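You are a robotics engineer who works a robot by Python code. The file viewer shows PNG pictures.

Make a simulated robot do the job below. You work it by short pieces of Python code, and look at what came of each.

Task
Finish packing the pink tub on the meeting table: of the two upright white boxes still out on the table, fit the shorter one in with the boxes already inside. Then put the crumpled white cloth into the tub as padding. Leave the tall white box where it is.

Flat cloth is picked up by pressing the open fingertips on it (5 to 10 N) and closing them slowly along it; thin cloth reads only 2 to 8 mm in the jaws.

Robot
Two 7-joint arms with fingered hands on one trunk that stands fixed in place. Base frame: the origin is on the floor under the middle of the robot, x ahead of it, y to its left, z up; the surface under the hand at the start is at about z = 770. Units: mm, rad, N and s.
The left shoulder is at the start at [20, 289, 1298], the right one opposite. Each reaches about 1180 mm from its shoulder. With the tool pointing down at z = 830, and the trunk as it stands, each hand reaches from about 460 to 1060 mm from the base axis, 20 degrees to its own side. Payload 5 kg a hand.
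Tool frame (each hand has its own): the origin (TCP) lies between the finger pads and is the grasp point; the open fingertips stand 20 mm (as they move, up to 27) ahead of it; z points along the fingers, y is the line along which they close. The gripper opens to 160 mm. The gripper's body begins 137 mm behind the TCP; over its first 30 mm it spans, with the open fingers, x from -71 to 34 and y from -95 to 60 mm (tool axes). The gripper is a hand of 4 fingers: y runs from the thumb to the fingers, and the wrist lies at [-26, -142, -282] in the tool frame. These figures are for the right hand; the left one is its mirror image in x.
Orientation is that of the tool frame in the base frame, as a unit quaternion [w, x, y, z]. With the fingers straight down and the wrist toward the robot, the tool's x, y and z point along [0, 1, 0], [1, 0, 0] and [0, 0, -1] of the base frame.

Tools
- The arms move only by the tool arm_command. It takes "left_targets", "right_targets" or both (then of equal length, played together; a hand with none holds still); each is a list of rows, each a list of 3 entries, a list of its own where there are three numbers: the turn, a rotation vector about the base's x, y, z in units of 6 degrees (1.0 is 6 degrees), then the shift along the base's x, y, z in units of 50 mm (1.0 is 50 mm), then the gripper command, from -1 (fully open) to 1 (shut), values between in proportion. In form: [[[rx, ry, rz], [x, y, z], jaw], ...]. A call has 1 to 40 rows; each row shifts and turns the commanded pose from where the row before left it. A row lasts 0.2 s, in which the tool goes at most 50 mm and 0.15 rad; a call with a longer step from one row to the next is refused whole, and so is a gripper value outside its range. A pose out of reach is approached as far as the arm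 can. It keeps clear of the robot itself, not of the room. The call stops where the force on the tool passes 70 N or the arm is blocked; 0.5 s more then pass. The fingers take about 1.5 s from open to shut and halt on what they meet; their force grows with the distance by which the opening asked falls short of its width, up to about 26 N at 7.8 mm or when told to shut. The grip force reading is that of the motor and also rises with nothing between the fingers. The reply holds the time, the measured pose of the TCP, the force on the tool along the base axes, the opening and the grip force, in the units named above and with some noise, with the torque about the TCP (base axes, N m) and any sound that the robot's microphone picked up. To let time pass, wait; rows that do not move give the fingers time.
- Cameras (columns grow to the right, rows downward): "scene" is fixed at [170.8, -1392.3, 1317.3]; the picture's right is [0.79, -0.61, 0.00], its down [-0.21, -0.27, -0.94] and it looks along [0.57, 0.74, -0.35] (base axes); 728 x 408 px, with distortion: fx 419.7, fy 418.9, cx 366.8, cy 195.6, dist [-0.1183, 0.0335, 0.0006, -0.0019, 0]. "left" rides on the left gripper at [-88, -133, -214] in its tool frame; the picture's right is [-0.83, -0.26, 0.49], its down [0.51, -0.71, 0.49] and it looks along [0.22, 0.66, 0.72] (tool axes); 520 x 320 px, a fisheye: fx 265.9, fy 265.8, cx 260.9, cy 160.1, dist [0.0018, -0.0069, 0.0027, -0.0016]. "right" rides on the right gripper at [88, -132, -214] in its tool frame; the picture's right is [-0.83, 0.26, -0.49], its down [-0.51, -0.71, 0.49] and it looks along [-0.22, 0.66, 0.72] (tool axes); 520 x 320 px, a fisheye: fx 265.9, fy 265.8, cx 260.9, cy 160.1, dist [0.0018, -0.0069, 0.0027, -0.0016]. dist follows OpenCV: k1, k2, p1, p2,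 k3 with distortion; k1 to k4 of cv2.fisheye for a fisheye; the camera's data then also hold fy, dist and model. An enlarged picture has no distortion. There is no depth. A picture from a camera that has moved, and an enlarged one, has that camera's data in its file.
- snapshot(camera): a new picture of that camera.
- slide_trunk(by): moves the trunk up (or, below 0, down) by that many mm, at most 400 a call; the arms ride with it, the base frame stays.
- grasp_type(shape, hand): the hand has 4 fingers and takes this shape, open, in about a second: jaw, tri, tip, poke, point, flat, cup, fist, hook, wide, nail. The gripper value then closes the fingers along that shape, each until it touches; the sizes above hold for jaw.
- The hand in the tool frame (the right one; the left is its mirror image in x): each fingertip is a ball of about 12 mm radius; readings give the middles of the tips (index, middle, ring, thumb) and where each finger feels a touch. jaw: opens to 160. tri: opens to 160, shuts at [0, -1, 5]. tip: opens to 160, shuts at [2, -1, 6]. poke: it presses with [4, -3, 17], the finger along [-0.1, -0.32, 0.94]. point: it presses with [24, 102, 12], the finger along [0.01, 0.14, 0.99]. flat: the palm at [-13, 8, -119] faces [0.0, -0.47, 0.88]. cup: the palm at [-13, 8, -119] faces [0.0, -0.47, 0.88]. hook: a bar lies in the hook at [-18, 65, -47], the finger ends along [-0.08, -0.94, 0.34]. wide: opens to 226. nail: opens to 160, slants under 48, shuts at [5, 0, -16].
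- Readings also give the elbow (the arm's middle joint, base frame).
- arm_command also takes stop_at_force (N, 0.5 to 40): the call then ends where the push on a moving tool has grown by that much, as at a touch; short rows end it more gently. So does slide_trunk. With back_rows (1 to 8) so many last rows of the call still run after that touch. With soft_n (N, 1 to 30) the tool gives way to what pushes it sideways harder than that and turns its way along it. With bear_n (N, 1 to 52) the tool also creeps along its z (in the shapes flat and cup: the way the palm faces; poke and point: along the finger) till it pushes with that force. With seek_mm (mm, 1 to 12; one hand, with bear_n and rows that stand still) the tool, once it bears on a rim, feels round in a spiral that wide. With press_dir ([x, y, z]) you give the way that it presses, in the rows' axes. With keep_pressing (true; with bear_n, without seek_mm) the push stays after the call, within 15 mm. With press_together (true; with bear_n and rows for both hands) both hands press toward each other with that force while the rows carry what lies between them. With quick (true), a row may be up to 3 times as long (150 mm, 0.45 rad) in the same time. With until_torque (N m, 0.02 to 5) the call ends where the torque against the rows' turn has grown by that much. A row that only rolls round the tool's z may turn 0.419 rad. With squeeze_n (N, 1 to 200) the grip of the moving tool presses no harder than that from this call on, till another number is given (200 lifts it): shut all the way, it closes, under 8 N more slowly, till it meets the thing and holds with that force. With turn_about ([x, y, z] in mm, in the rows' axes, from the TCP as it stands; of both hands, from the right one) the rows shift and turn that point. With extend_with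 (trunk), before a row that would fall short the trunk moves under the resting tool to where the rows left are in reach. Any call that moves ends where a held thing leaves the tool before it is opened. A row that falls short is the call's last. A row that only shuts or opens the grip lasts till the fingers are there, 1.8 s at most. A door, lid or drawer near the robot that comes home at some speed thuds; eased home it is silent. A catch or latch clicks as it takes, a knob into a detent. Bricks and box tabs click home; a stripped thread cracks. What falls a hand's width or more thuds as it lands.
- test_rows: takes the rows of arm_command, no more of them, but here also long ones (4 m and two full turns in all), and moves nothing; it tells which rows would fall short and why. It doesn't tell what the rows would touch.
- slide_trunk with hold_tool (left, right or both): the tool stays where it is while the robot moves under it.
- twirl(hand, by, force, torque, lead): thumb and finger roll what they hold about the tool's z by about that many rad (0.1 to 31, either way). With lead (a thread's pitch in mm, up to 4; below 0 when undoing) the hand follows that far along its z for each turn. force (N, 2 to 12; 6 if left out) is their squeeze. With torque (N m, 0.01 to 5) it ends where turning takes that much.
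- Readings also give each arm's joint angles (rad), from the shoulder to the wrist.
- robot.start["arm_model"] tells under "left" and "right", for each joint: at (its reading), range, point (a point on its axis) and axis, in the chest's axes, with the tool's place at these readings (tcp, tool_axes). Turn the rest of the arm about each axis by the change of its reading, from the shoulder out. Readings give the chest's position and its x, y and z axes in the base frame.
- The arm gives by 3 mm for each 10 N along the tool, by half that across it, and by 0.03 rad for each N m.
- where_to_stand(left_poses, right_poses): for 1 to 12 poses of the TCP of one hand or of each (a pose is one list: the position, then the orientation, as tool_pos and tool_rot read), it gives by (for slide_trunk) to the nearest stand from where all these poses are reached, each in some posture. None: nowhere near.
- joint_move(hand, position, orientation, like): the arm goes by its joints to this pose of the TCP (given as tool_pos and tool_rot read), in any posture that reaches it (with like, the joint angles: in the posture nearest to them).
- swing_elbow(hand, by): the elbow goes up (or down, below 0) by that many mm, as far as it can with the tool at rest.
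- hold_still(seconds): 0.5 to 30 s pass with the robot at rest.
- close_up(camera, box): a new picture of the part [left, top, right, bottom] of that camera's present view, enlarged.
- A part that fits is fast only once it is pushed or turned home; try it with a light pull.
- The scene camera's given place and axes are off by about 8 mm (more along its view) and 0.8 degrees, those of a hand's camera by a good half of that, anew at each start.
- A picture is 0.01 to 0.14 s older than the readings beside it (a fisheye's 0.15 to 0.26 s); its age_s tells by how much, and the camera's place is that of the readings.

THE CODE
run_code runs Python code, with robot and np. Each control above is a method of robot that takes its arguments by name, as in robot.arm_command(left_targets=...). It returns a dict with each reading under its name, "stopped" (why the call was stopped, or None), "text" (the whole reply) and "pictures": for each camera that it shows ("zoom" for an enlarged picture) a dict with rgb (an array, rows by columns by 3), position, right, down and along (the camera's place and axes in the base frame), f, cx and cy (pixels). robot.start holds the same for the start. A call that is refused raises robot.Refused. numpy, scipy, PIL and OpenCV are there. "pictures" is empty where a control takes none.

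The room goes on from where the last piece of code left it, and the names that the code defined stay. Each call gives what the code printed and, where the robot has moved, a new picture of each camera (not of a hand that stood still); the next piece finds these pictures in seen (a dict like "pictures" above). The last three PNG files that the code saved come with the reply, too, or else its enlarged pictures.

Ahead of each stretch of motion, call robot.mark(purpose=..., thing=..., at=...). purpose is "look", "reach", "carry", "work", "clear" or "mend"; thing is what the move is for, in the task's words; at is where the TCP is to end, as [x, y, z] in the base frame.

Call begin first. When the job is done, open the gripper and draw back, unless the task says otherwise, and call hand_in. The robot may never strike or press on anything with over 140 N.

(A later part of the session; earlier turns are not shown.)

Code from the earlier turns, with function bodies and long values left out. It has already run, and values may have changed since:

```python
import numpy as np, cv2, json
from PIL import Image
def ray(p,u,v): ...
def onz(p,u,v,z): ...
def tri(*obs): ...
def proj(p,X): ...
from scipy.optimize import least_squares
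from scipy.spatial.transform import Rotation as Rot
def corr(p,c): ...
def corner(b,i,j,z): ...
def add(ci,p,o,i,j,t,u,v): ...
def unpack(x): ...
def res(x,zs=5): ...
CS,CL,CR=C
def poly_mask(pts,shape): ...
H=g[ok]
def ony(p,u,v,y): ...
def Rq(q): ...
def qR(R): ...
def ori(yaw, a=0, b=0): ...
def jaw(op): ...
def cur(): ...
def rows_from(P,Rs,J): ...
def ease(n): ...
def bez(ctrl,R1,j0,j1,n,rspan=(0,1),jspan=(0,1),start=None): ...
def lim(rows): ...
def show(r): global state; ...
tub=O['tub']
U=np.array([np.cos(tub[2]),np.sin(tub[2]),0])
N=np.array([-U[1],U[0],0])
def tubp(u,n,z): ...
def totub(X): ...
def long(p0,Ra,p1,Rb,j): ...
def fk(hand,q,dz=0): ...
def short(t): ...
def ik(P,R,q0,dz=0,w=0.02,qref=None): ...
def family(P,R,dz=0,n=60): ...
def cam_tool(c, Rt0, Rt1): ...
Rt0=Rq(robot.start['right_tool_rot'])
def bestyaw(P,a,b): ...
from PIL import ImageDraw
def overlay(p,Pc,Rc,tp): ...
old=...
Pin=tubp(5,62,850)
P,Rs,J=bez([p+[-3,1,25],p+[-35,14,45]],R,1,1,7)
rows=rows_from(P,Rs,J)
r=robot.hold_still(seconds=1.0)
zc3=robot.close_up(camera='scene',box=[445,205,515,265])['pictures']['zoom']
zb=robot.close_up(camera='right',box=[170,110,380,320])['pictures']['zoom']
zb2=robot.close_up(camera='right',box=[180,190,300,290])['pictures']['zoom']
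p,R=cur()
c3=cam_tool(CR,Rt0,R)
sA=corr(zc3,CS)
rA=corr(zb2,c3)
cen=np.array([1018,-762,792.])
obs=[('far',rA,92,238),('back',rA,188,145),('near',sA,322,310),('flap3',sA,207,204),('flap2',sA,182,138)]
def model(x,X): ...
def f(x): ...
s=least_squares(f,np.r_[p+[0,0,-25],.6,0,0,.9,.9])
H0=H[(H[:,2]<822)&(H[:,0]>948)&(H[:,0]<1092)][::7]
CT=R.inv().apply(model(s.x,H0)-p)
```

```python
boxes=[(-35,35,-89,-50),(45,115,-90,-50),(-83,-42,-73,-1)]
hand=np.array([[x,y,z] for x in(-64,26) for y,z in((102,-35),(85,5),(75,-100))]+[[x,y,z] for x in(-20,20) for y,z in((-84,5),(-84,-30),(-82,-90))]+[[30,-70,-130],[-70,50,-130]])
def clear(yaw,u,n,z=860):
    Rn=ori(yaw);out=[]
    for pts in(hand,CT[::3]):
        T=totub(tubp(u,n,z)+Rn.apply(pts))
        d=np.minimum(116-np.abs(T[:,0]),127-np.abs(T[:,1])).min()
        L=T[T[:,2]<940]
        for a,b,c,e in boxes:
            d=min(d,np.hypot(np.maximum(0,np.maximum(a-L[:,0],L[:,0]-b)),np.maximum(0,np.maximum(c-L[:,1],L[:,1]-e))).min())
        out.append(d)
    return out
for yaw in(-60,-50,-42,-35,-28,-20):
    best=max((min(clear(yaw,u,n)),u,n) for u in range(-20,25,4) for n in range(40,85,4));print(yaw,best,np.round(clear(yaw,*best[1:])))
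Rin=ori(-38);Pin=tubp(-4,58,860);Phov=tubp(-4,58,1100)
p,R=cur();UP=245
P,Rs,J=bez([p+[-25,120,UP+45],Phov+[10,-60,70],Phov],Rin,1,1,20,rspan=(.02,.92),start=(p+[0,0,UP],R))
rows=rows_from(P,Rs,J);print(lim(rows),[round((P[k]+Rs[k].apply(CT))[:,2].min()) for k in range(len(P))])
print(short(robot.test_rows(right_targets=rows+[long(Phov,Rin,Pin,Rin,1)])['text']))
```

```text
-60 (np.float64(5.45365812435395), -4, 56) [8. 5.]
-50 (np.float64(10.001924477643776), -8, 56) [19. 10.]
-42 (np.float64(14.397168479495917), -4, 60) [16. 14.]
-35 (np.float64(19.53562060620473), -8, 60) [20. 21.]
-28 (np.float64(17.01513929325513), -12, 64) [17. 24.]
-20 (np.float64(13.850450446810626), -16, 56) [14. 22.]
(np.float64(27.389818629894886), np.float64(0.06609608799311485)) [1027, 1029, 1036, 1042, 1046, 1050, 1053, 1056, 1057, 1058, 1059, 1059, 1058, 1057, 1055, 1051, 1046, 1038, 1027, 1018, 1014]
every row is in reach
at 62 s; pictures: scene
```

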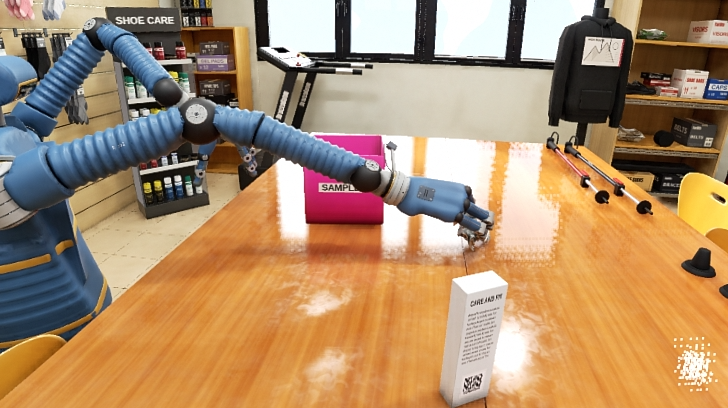

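```python
Rin=ori(-35);Pin=tubp(-8,60,860);Phov=tubp(-8,60,1100)
robot.mark(purpose='carry',thing='the crumpled white cloth',at=Pin.tolist())
r=robot.slide_trunk(by=UP);show(r)
if r['stopped'] is None and r['right_grasp_force']>10 and r['right_grip_width']>30:
    p,R=cur()
    P,Rs,J=bez([p+[-25,120,45],Phov+[10,-60,70],Phov],Rin,1,1,20,rspan=(.02,.92))
    rows=rows_from(P,Rs,J);t_=robot.test_rows(right_targets=rows+[long(Phov,Rin,Pin,Rin,1)])['text'];print(short(t_))
    if t_.startswith('every'):
        r=robot.arm_command(right_targets=rows);show(r)
        zc3=robot.close_up(camera='scene',box=[280,50,420,170])['pictures']['zoom']
        zl=robot.close_up(camera='left',box=[270,0,450,150])['pictures']['zoom']
        zb=robot.close_up(camera='right',box=[130,130,380,320])['pictures']['zoom']
```

```text
stopped None
  time_s 65.9
  right_tool_pos [1032.8, -731.5, 1098.0]
  right_tool_rot [0.048, 0.897, 0.143, 0.415]
  right_wrist_force [-0.4, 0.0, 0.4]
  right_moment [0.0, 0.02, -0.06]
  right_grip_width 43.4
  right_grasp_force 18.1
  right_shape jaw
  right_fingertips [[11.0, 3.4, 6.3], [-19.6, 48.6, 5.6], [-47.5, 40.4, 1.1], [-3.5, -45.5, 4.2]]
  right_touch [[5.5, -3.9, 8.6], None, None, [-4.0, -37.3, 4.9]]
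  right_joint angles [1.944, 0.176, -0.618, 0.887, -0.499, 0.005, 1.977]
  right_elbow [438.1, -386.5, 1377.8]
  chest position [9.3, -3.5, 1242.9]
every row is in reach
stopped None
  time_s 71.2
  right_tool_pos [936.0, -274.4, 1099.0]
  right_tool_rot [-0.002, 0.887, 0.462, 0.001]
  right_wrist_force [-0.8, -0.8, -0.3]
  right_moment [0.01, -0.03, 0.02]
  right_grip_width 40.4
  right_grasp_force 18.1
  right_shape jaw
  right_fingertips [[11.0, 3.4, 6.3], [-19.0, 46.2, 6.1], [-48.7, 36.4, 0.0], [-1.9, -44.0, 3.7]]
  right_touch [[5.4, -1.7, 8.2], None, [-53.2, 26.9, 2.3], [-3.4, -34.8, 6.2]]
  right_joint angles [2.222, -0.017, 0.176, 0.991, -0.74, -0.836, 1.1]
  right_elbow [397.2, -273.5, 1487.5]
  right joints allow a turn about the tool's z of [0.349, -1.396]
  chest position [10.7, -0.6, 1246.4]
at 71 s; pictures: scene, right, left, 129_zoom.png, 130_zoom.png, 131_zoom.png
```

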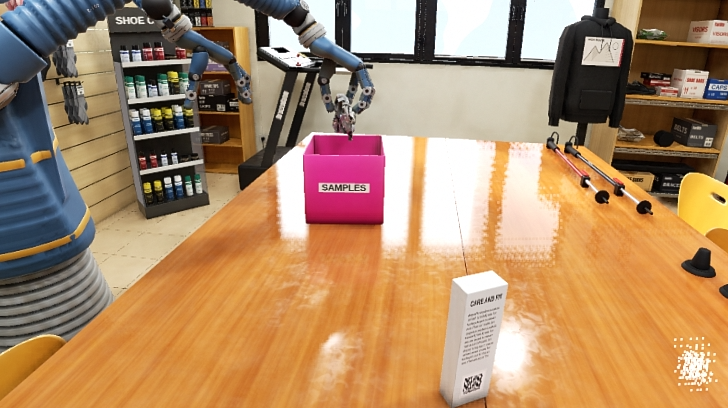

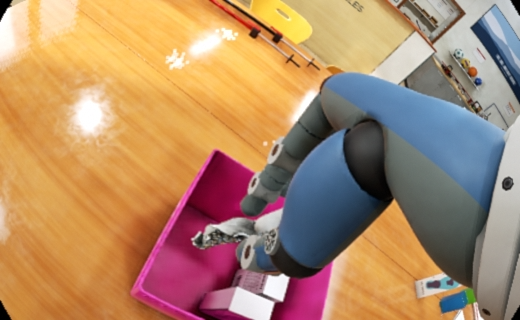

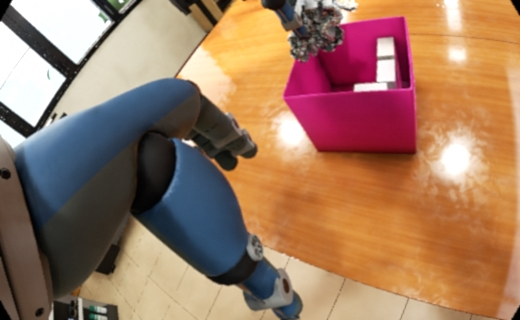

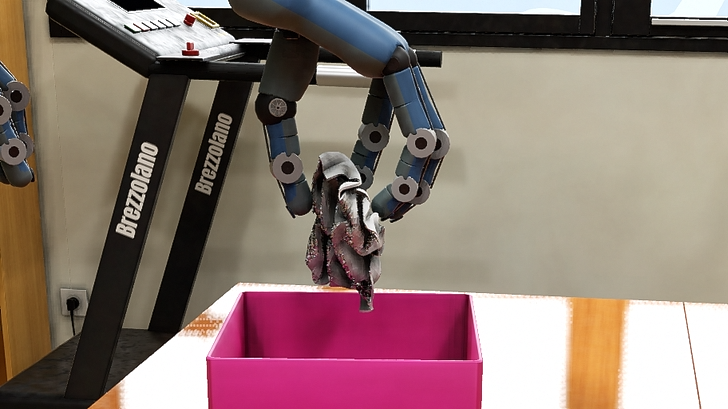

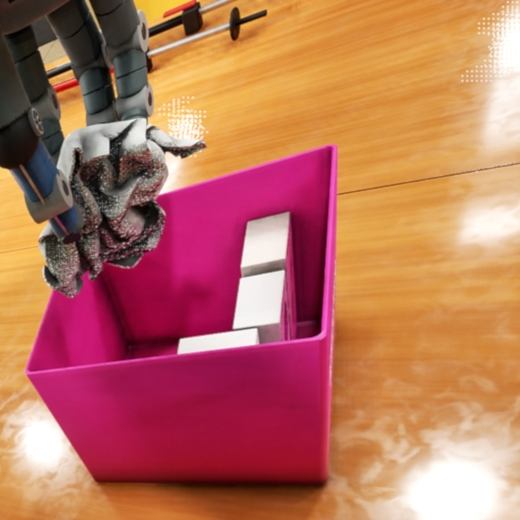

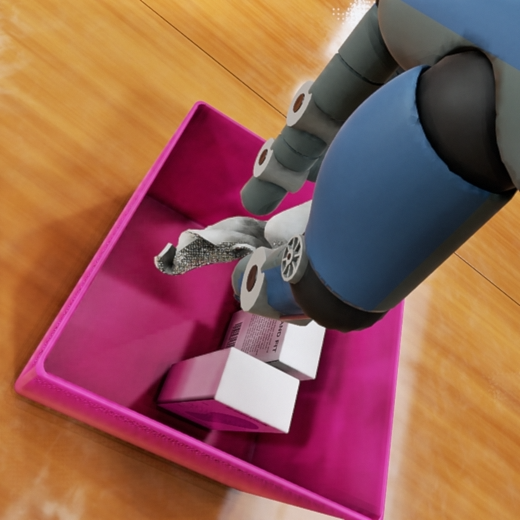

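```python
p,R=cur();sA=corr(zc3,CS);lA=corr(zl,CL);rA=corr(zb,cam_tool(CR,Rt0,R))
for nm,o in dict(near=[(sA,366,308),(lA,204,146)],far=[(lA,72,296),(rA,160,262)]).items():
    X,e=tri(*o);print(nm,totub(X),e,R.inv().apply(X-p))
ims=[]
for pp in(sA,lA):
    im=Image.fromarray(pp['rgb']).convert('RGB');d=ImageDraw.Draw(im)
    uv=proj(pp,p+R.apply(CT)).astype(np.float32);hl=cv2.convexHull(uv)[:,0]
    d.line([tuple(k) for k in hl]+[tuple(hl[0])],fill='lime',width=1)
    d.line([tuple(proj(pp,corner(tub,i,j,988.7))[0]) for i,j in[(-1,-1),(1,-1),(1,1),(-1,1),(-1,-1)]],fill='cyan')
    ims.append(im)
W=Image.new('RGB',(1248,520),'white');W.paste(ims[0],(0,0));W.paste(ims[1],(728,0));W.save('ov2.png')
print('new box top',totub(np.array([onz(rA,u,v,931.5) for u,v in[(232,348),(299,380),(289,432),(213,397)]])))
```

```text
near [  29.2  -43.1 1041.5] [30.6, 30.6] [-104.1   34.3   57. ]
far [ -36.8   92.3 1006.1] [1.8, 1.8] [ 33.7 -26.1  93.1]
new box top [[-46.4  -4.9 931.5]
 [-44.8 -73.7 931.5]
 [-83.4 -75.8 931.5]
 [-84.4  -3.3 931.5]]
at 71 s; pictures: ov2.png
```

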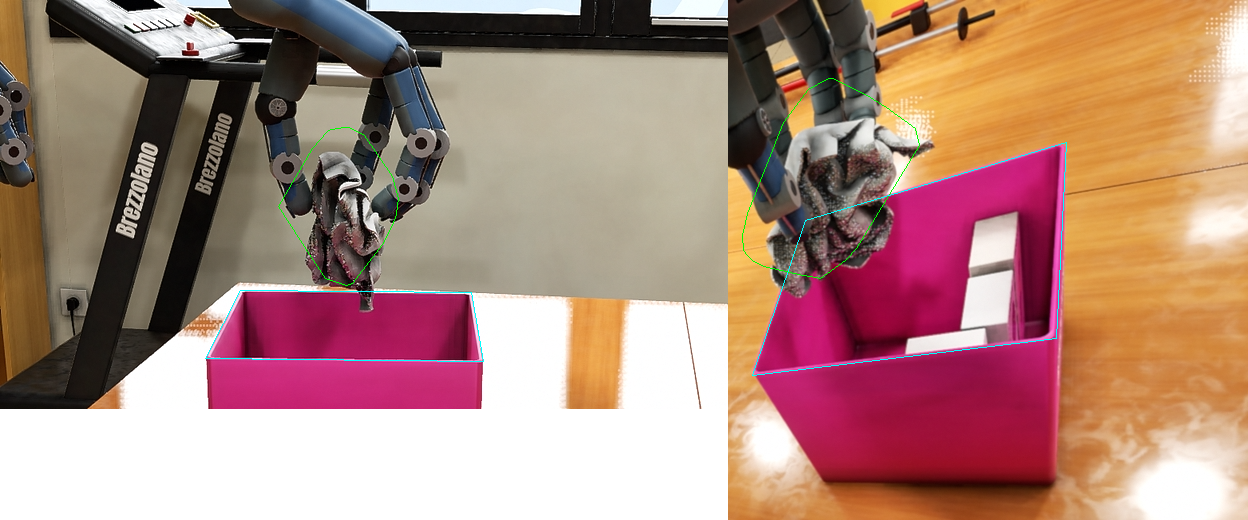

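```python
rows=rows_from(*bez([tubp(-6,64,1040),tubp(-6,64,897)],Rin,1,1,11))
r=robot.arm_command(right_targets=rows);show(r)
f=np.array(r['right_wrist_force'])
if r['stopped'] is None and np.linalg.norm(f)<2.5:
    r=robot.arm_command(right_targets=[[[0,0,0],[0,0,-4/50],1]]*14,stop_at_force=2.5);show(r)
zl=robot.close_up(camera='left',box=[270,0,450,160])['pictures']['zoom']
zb=robot.close_up(camera='right',box=[110,110,380,320])['pictures']['zoom']
zc3=robot.close_up(camera='scene',box=[280,80,420,235])['pictures']['zoom']
print(totub(cur()[0]))
```

```text
stopped None
  time_s 73.9
  right_tool_pos [941.7, -272.3, 899.4]
  right_tool_rot [0.0, 0.887, 0.462, 0.001]
  right_wrist_force [0.1, -0.5, -0.5]
  right_moment [0.03, 0.05, 0.0]
  right_grip_width 40.8
  right_grasp_force 17.7
  right_shape jaw
  right_fingertips [[11.7, 3.6, 6.0], [-19.0, 46.2, 6.1], [-47.2, 35.5, -0.5], [-2.1, -43.6, 3.6]]
  right_touch [[6.7, -3.0, 8.0], None, [-53.0, 26.3, 0.7], [-4.5, -34.1, 5.7]]
  right_joint angles [1.986, -0.077, 0.066, 1.012, -0.826, -0.602, 1.312]
  right_elbow [440.7, -252.9, 1395.5]
  right joints allow a turn about the tool's z of [0.0, -1.396]
  chest position [10.6, -0.8, 1243.9]
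stopped stopped in row 6 (right hand): the force on the tool changed by as much as was asked; the commanded pose now lies on the row's line, as far along as the tool got
  time_s 75.7
  right_tool_pos [942.2, -272.3, 883.1]
  right_tool_rot [0.0, 0.887, 0.462, 0.001]
  right_wrist_force [-0.1, 0.2, 1.0]
  right_moment [0.01, -0.04, 0.01]
  right_grip_width 40.5
  right_grasp_force 18.4
  right_shape jaw
  right_fingertips [[9.6, 4.3, 5.8], [-19.0, 46.2, 6.1], [-47.5, 34.8, -0.6], [-2.9, -43.3, 3.7]]
  right_touch [[4.6, -3.8, 7.7], None, [-53.1, 24.4, 0.4], [-3.3, -34.5, 6.1]]
  right_joint angles [1.96, -0.086, 0.051, 1.004, -0.824, -0.583, 1.325]
  right_elbow [446.0, -249.5, 1383.1]
  right joints allow a turn about the tool's z of [0.0, -1.396]
  chest position [10.6, -0.7, 1243.9]
[ -5.4  64.8 883.1]
at 76 s; pictures: scene, right, 135_zoom.png, 136_zoom.png, 137_zoom.png
```

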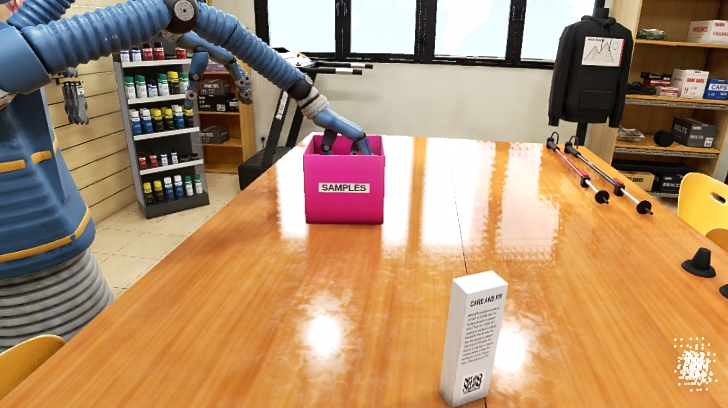

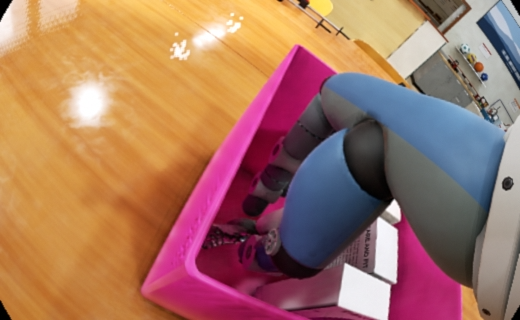

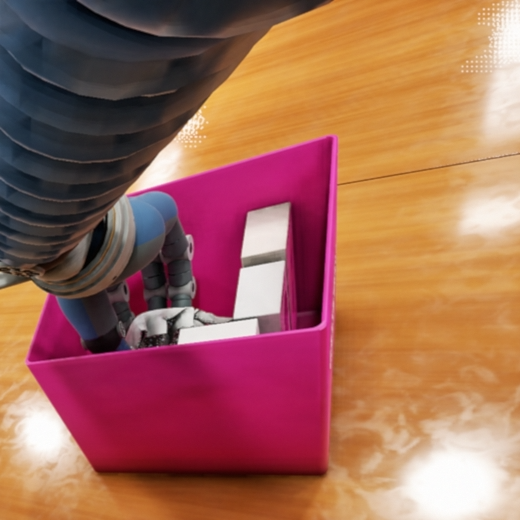

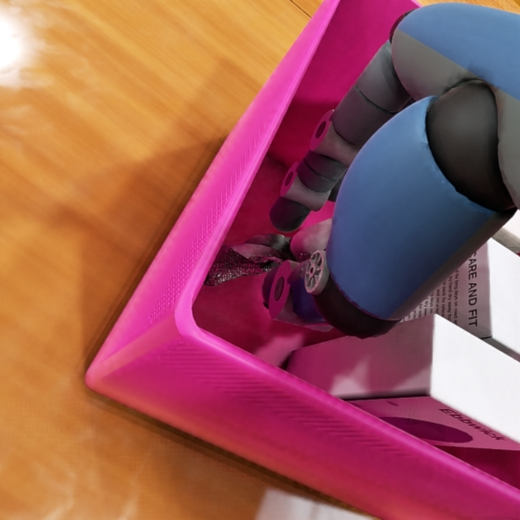

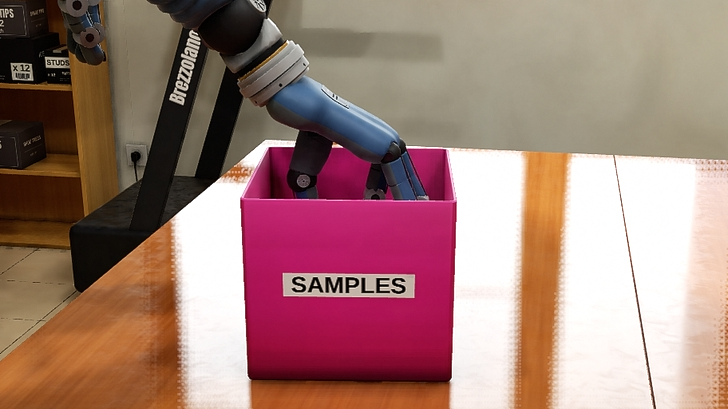

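```python
p,R=cur();Pout=p+[0,0,200]
robot.mark(purpose='clear',thing='the crumpled white cloth',at=Pout.tolist())
JO=jaw(116)
r=robot.arm_command(right_targets=[[[0,0,0],[0,0,0],JO]]*2);show(r)
zl=robot.close_up(camera='left',box=[290,20,420,140])['pictures']['zoom']
zb=robot.close_up(camera='right',box=[150,130,380,320])['pictures']['zoom']
```

```text
stopped None
  time_s 77.6
  right_tool_pos [942.0, -272.4, 883.0]
  right_tool_rot [0.0, 0.887, 0.462, 0.001]
  right_wrist_force [-0.2, 0.4, 0.9]
  right_mean force [0.14, 0.01, 0.18]
  right_moment [-0.04, 0.0, -0.02]
  right_grip_width 114.1
  right_grasp_force 0.1
  right_shape jaw
  right_fingertips [[9.7, 70.7, 5.5], [-17.9, 71.2, 6.2], [-48.4, 71.0, -0.2], [0.0, -73.0, 4.4]]
  right_joint angles [1.96, -0.086, 0.051, 1.004, -0.824, -0.583, 1.325]
  right_elbow [446.0, -249.5, 1383.1]
  right joints allow a turn about the tool's z of [0.0, -1.396]
  chest position [10.6, -0.8, 1243.9]
at 78 s; pictures: scene, right, 140_zoom.png, 141_zoom.png
```

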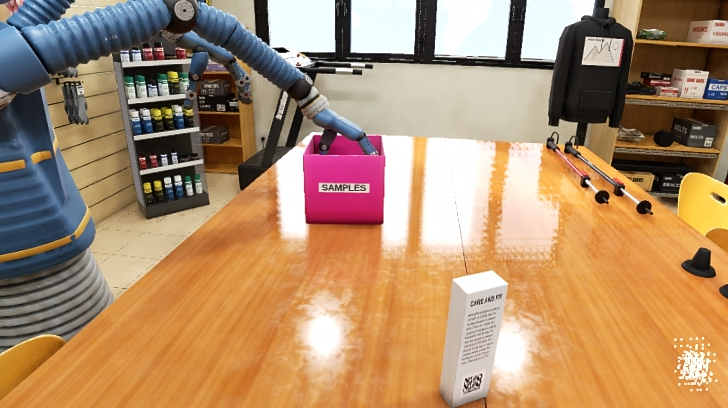

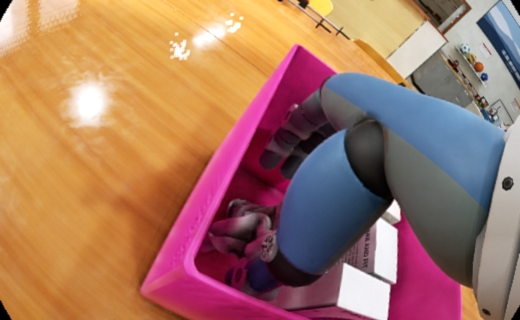

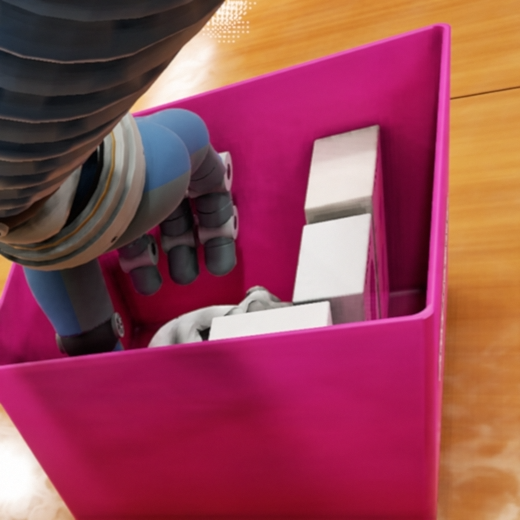

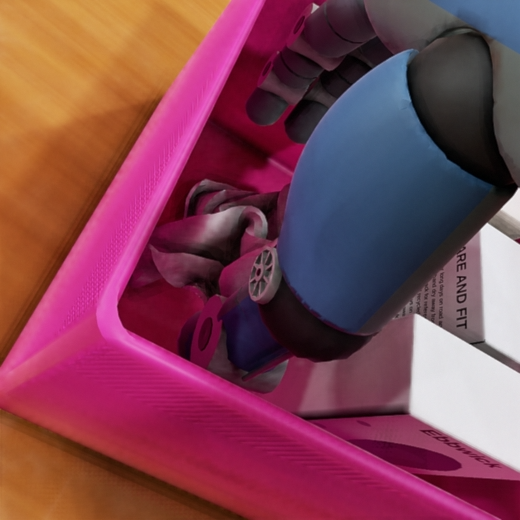

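```python
p,R=cur();Pout=np.array([850,-400,1130.])
P,Rs,J=bez([p+[0,0,150],p+[0,0,230],p+[-10,-15,250],Pout],R,JO,-1,15,jspan=(.55,.9))
for k in range(len(P)):
    if P[k][2]<1040: print(totub(P[k]),round(J[k],2))
rows=rows_from(P,Rs,J);t_=robot.test_rows(right_targets=rows)['text'];print(lim(rows),short(t_))
if t_.startswith('every') and all(np.linalg.norm((P[k]-p)[:2])<7 for k in range(len(P)) if P[k][2]<1015):
    robot.mark(purpose='clear',thing='the crumpled white cloth',at=Pout.tolist())
    r=robot.arm_command(right_targets=rows);show(r)
    zb=robot.close_up(camera='right',box=[40,130,270,320])['pictures']['zoom']
    zl=robot.close_up(camera='left',box=[270,0,450,160])['pictures']['zoom']
    zc3=robot.close_up(camera='scene',box=[270,110,560,408])['pictures']['zoom']
```

```text
[ -5.5  64.6 883. ] -0.45
[ -5.5  64.6 889.8] -0.45
[ -5.5  64.6 906.4] -0.45
[ -5.5  64.5 932.8] -0.45
[ -5.5  64.3 962. ] -0.45
[ -5.5  63.7 991.3] -0.45
[  -5.4   62.4 1020.5] -0.45
(np.float64(29.266923785761108), np.float64(0.0)) every row is in reach
stopped None
  time_s 81.2
  right_tool_pos [850.2, -400.2, 1127.4]
  right_tool_rot [0.0, 0.887, 0.462, 0.002]
  right_wrist_force [1.0, -0.1, -0.6]
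  right_moment [-0.05, 0.02, 0.0]
  right_grip_width 159.6
  right_grasp_force 0.1
  right_shape jaw
  right_fingertips [[11.2, 91.0, 5.4], [-19.7, 91.0, 6.3], [-49.0, 93.3, 1.4], [0.0, -92.7, 2.0]]
  right_joint angles [2.471, 0.136, 0.066, 1.37, -0.805, -0.66, 1.079]
  right_elbow [321.7, -349.7, 1571.3]
  right joints allow a turn about the tool's z of [1.222, -1.745]
  chest position [9.4, -1.5, 1245.0]
at 81 s; pictures: scene, right, 145_zoom.png, 146_zoom.png, 147_zoom.png
```

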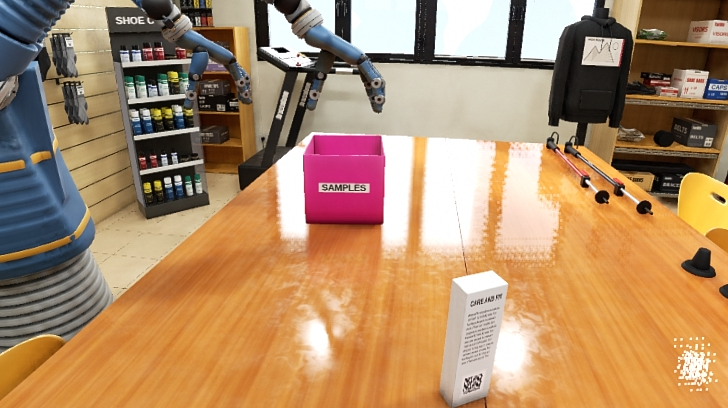

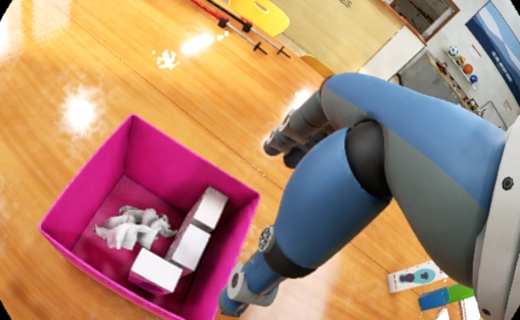

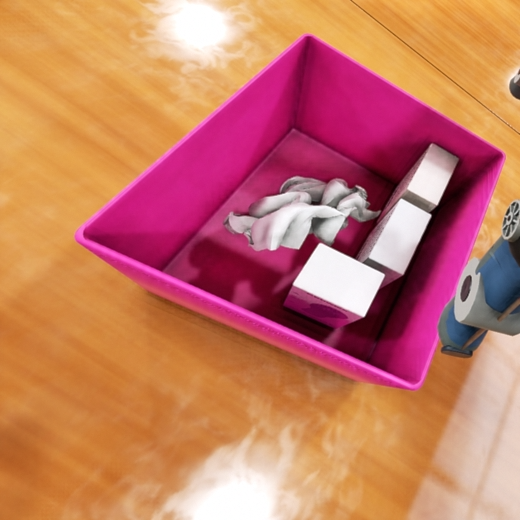

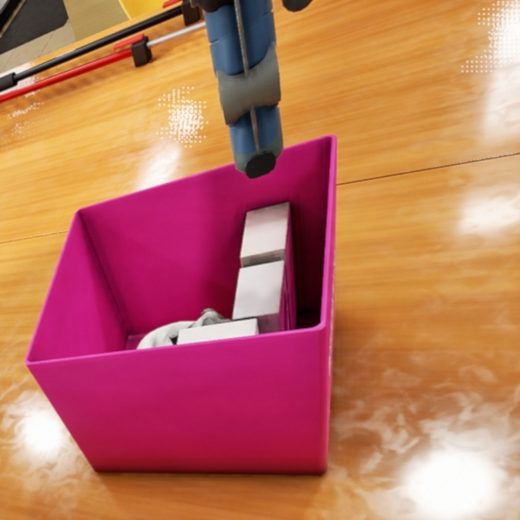

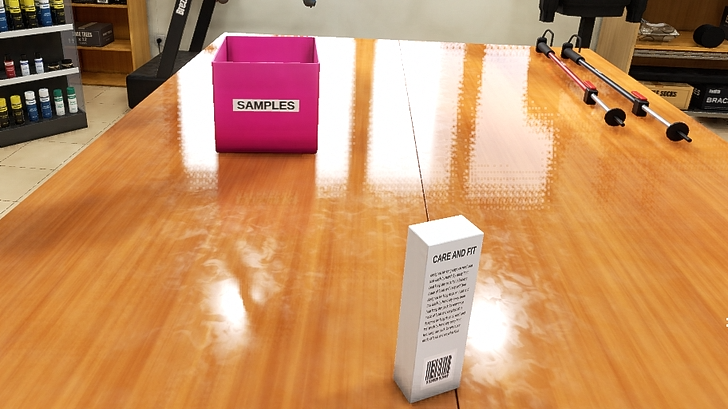

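Request:
hand_in()

```text
Handed in.
```

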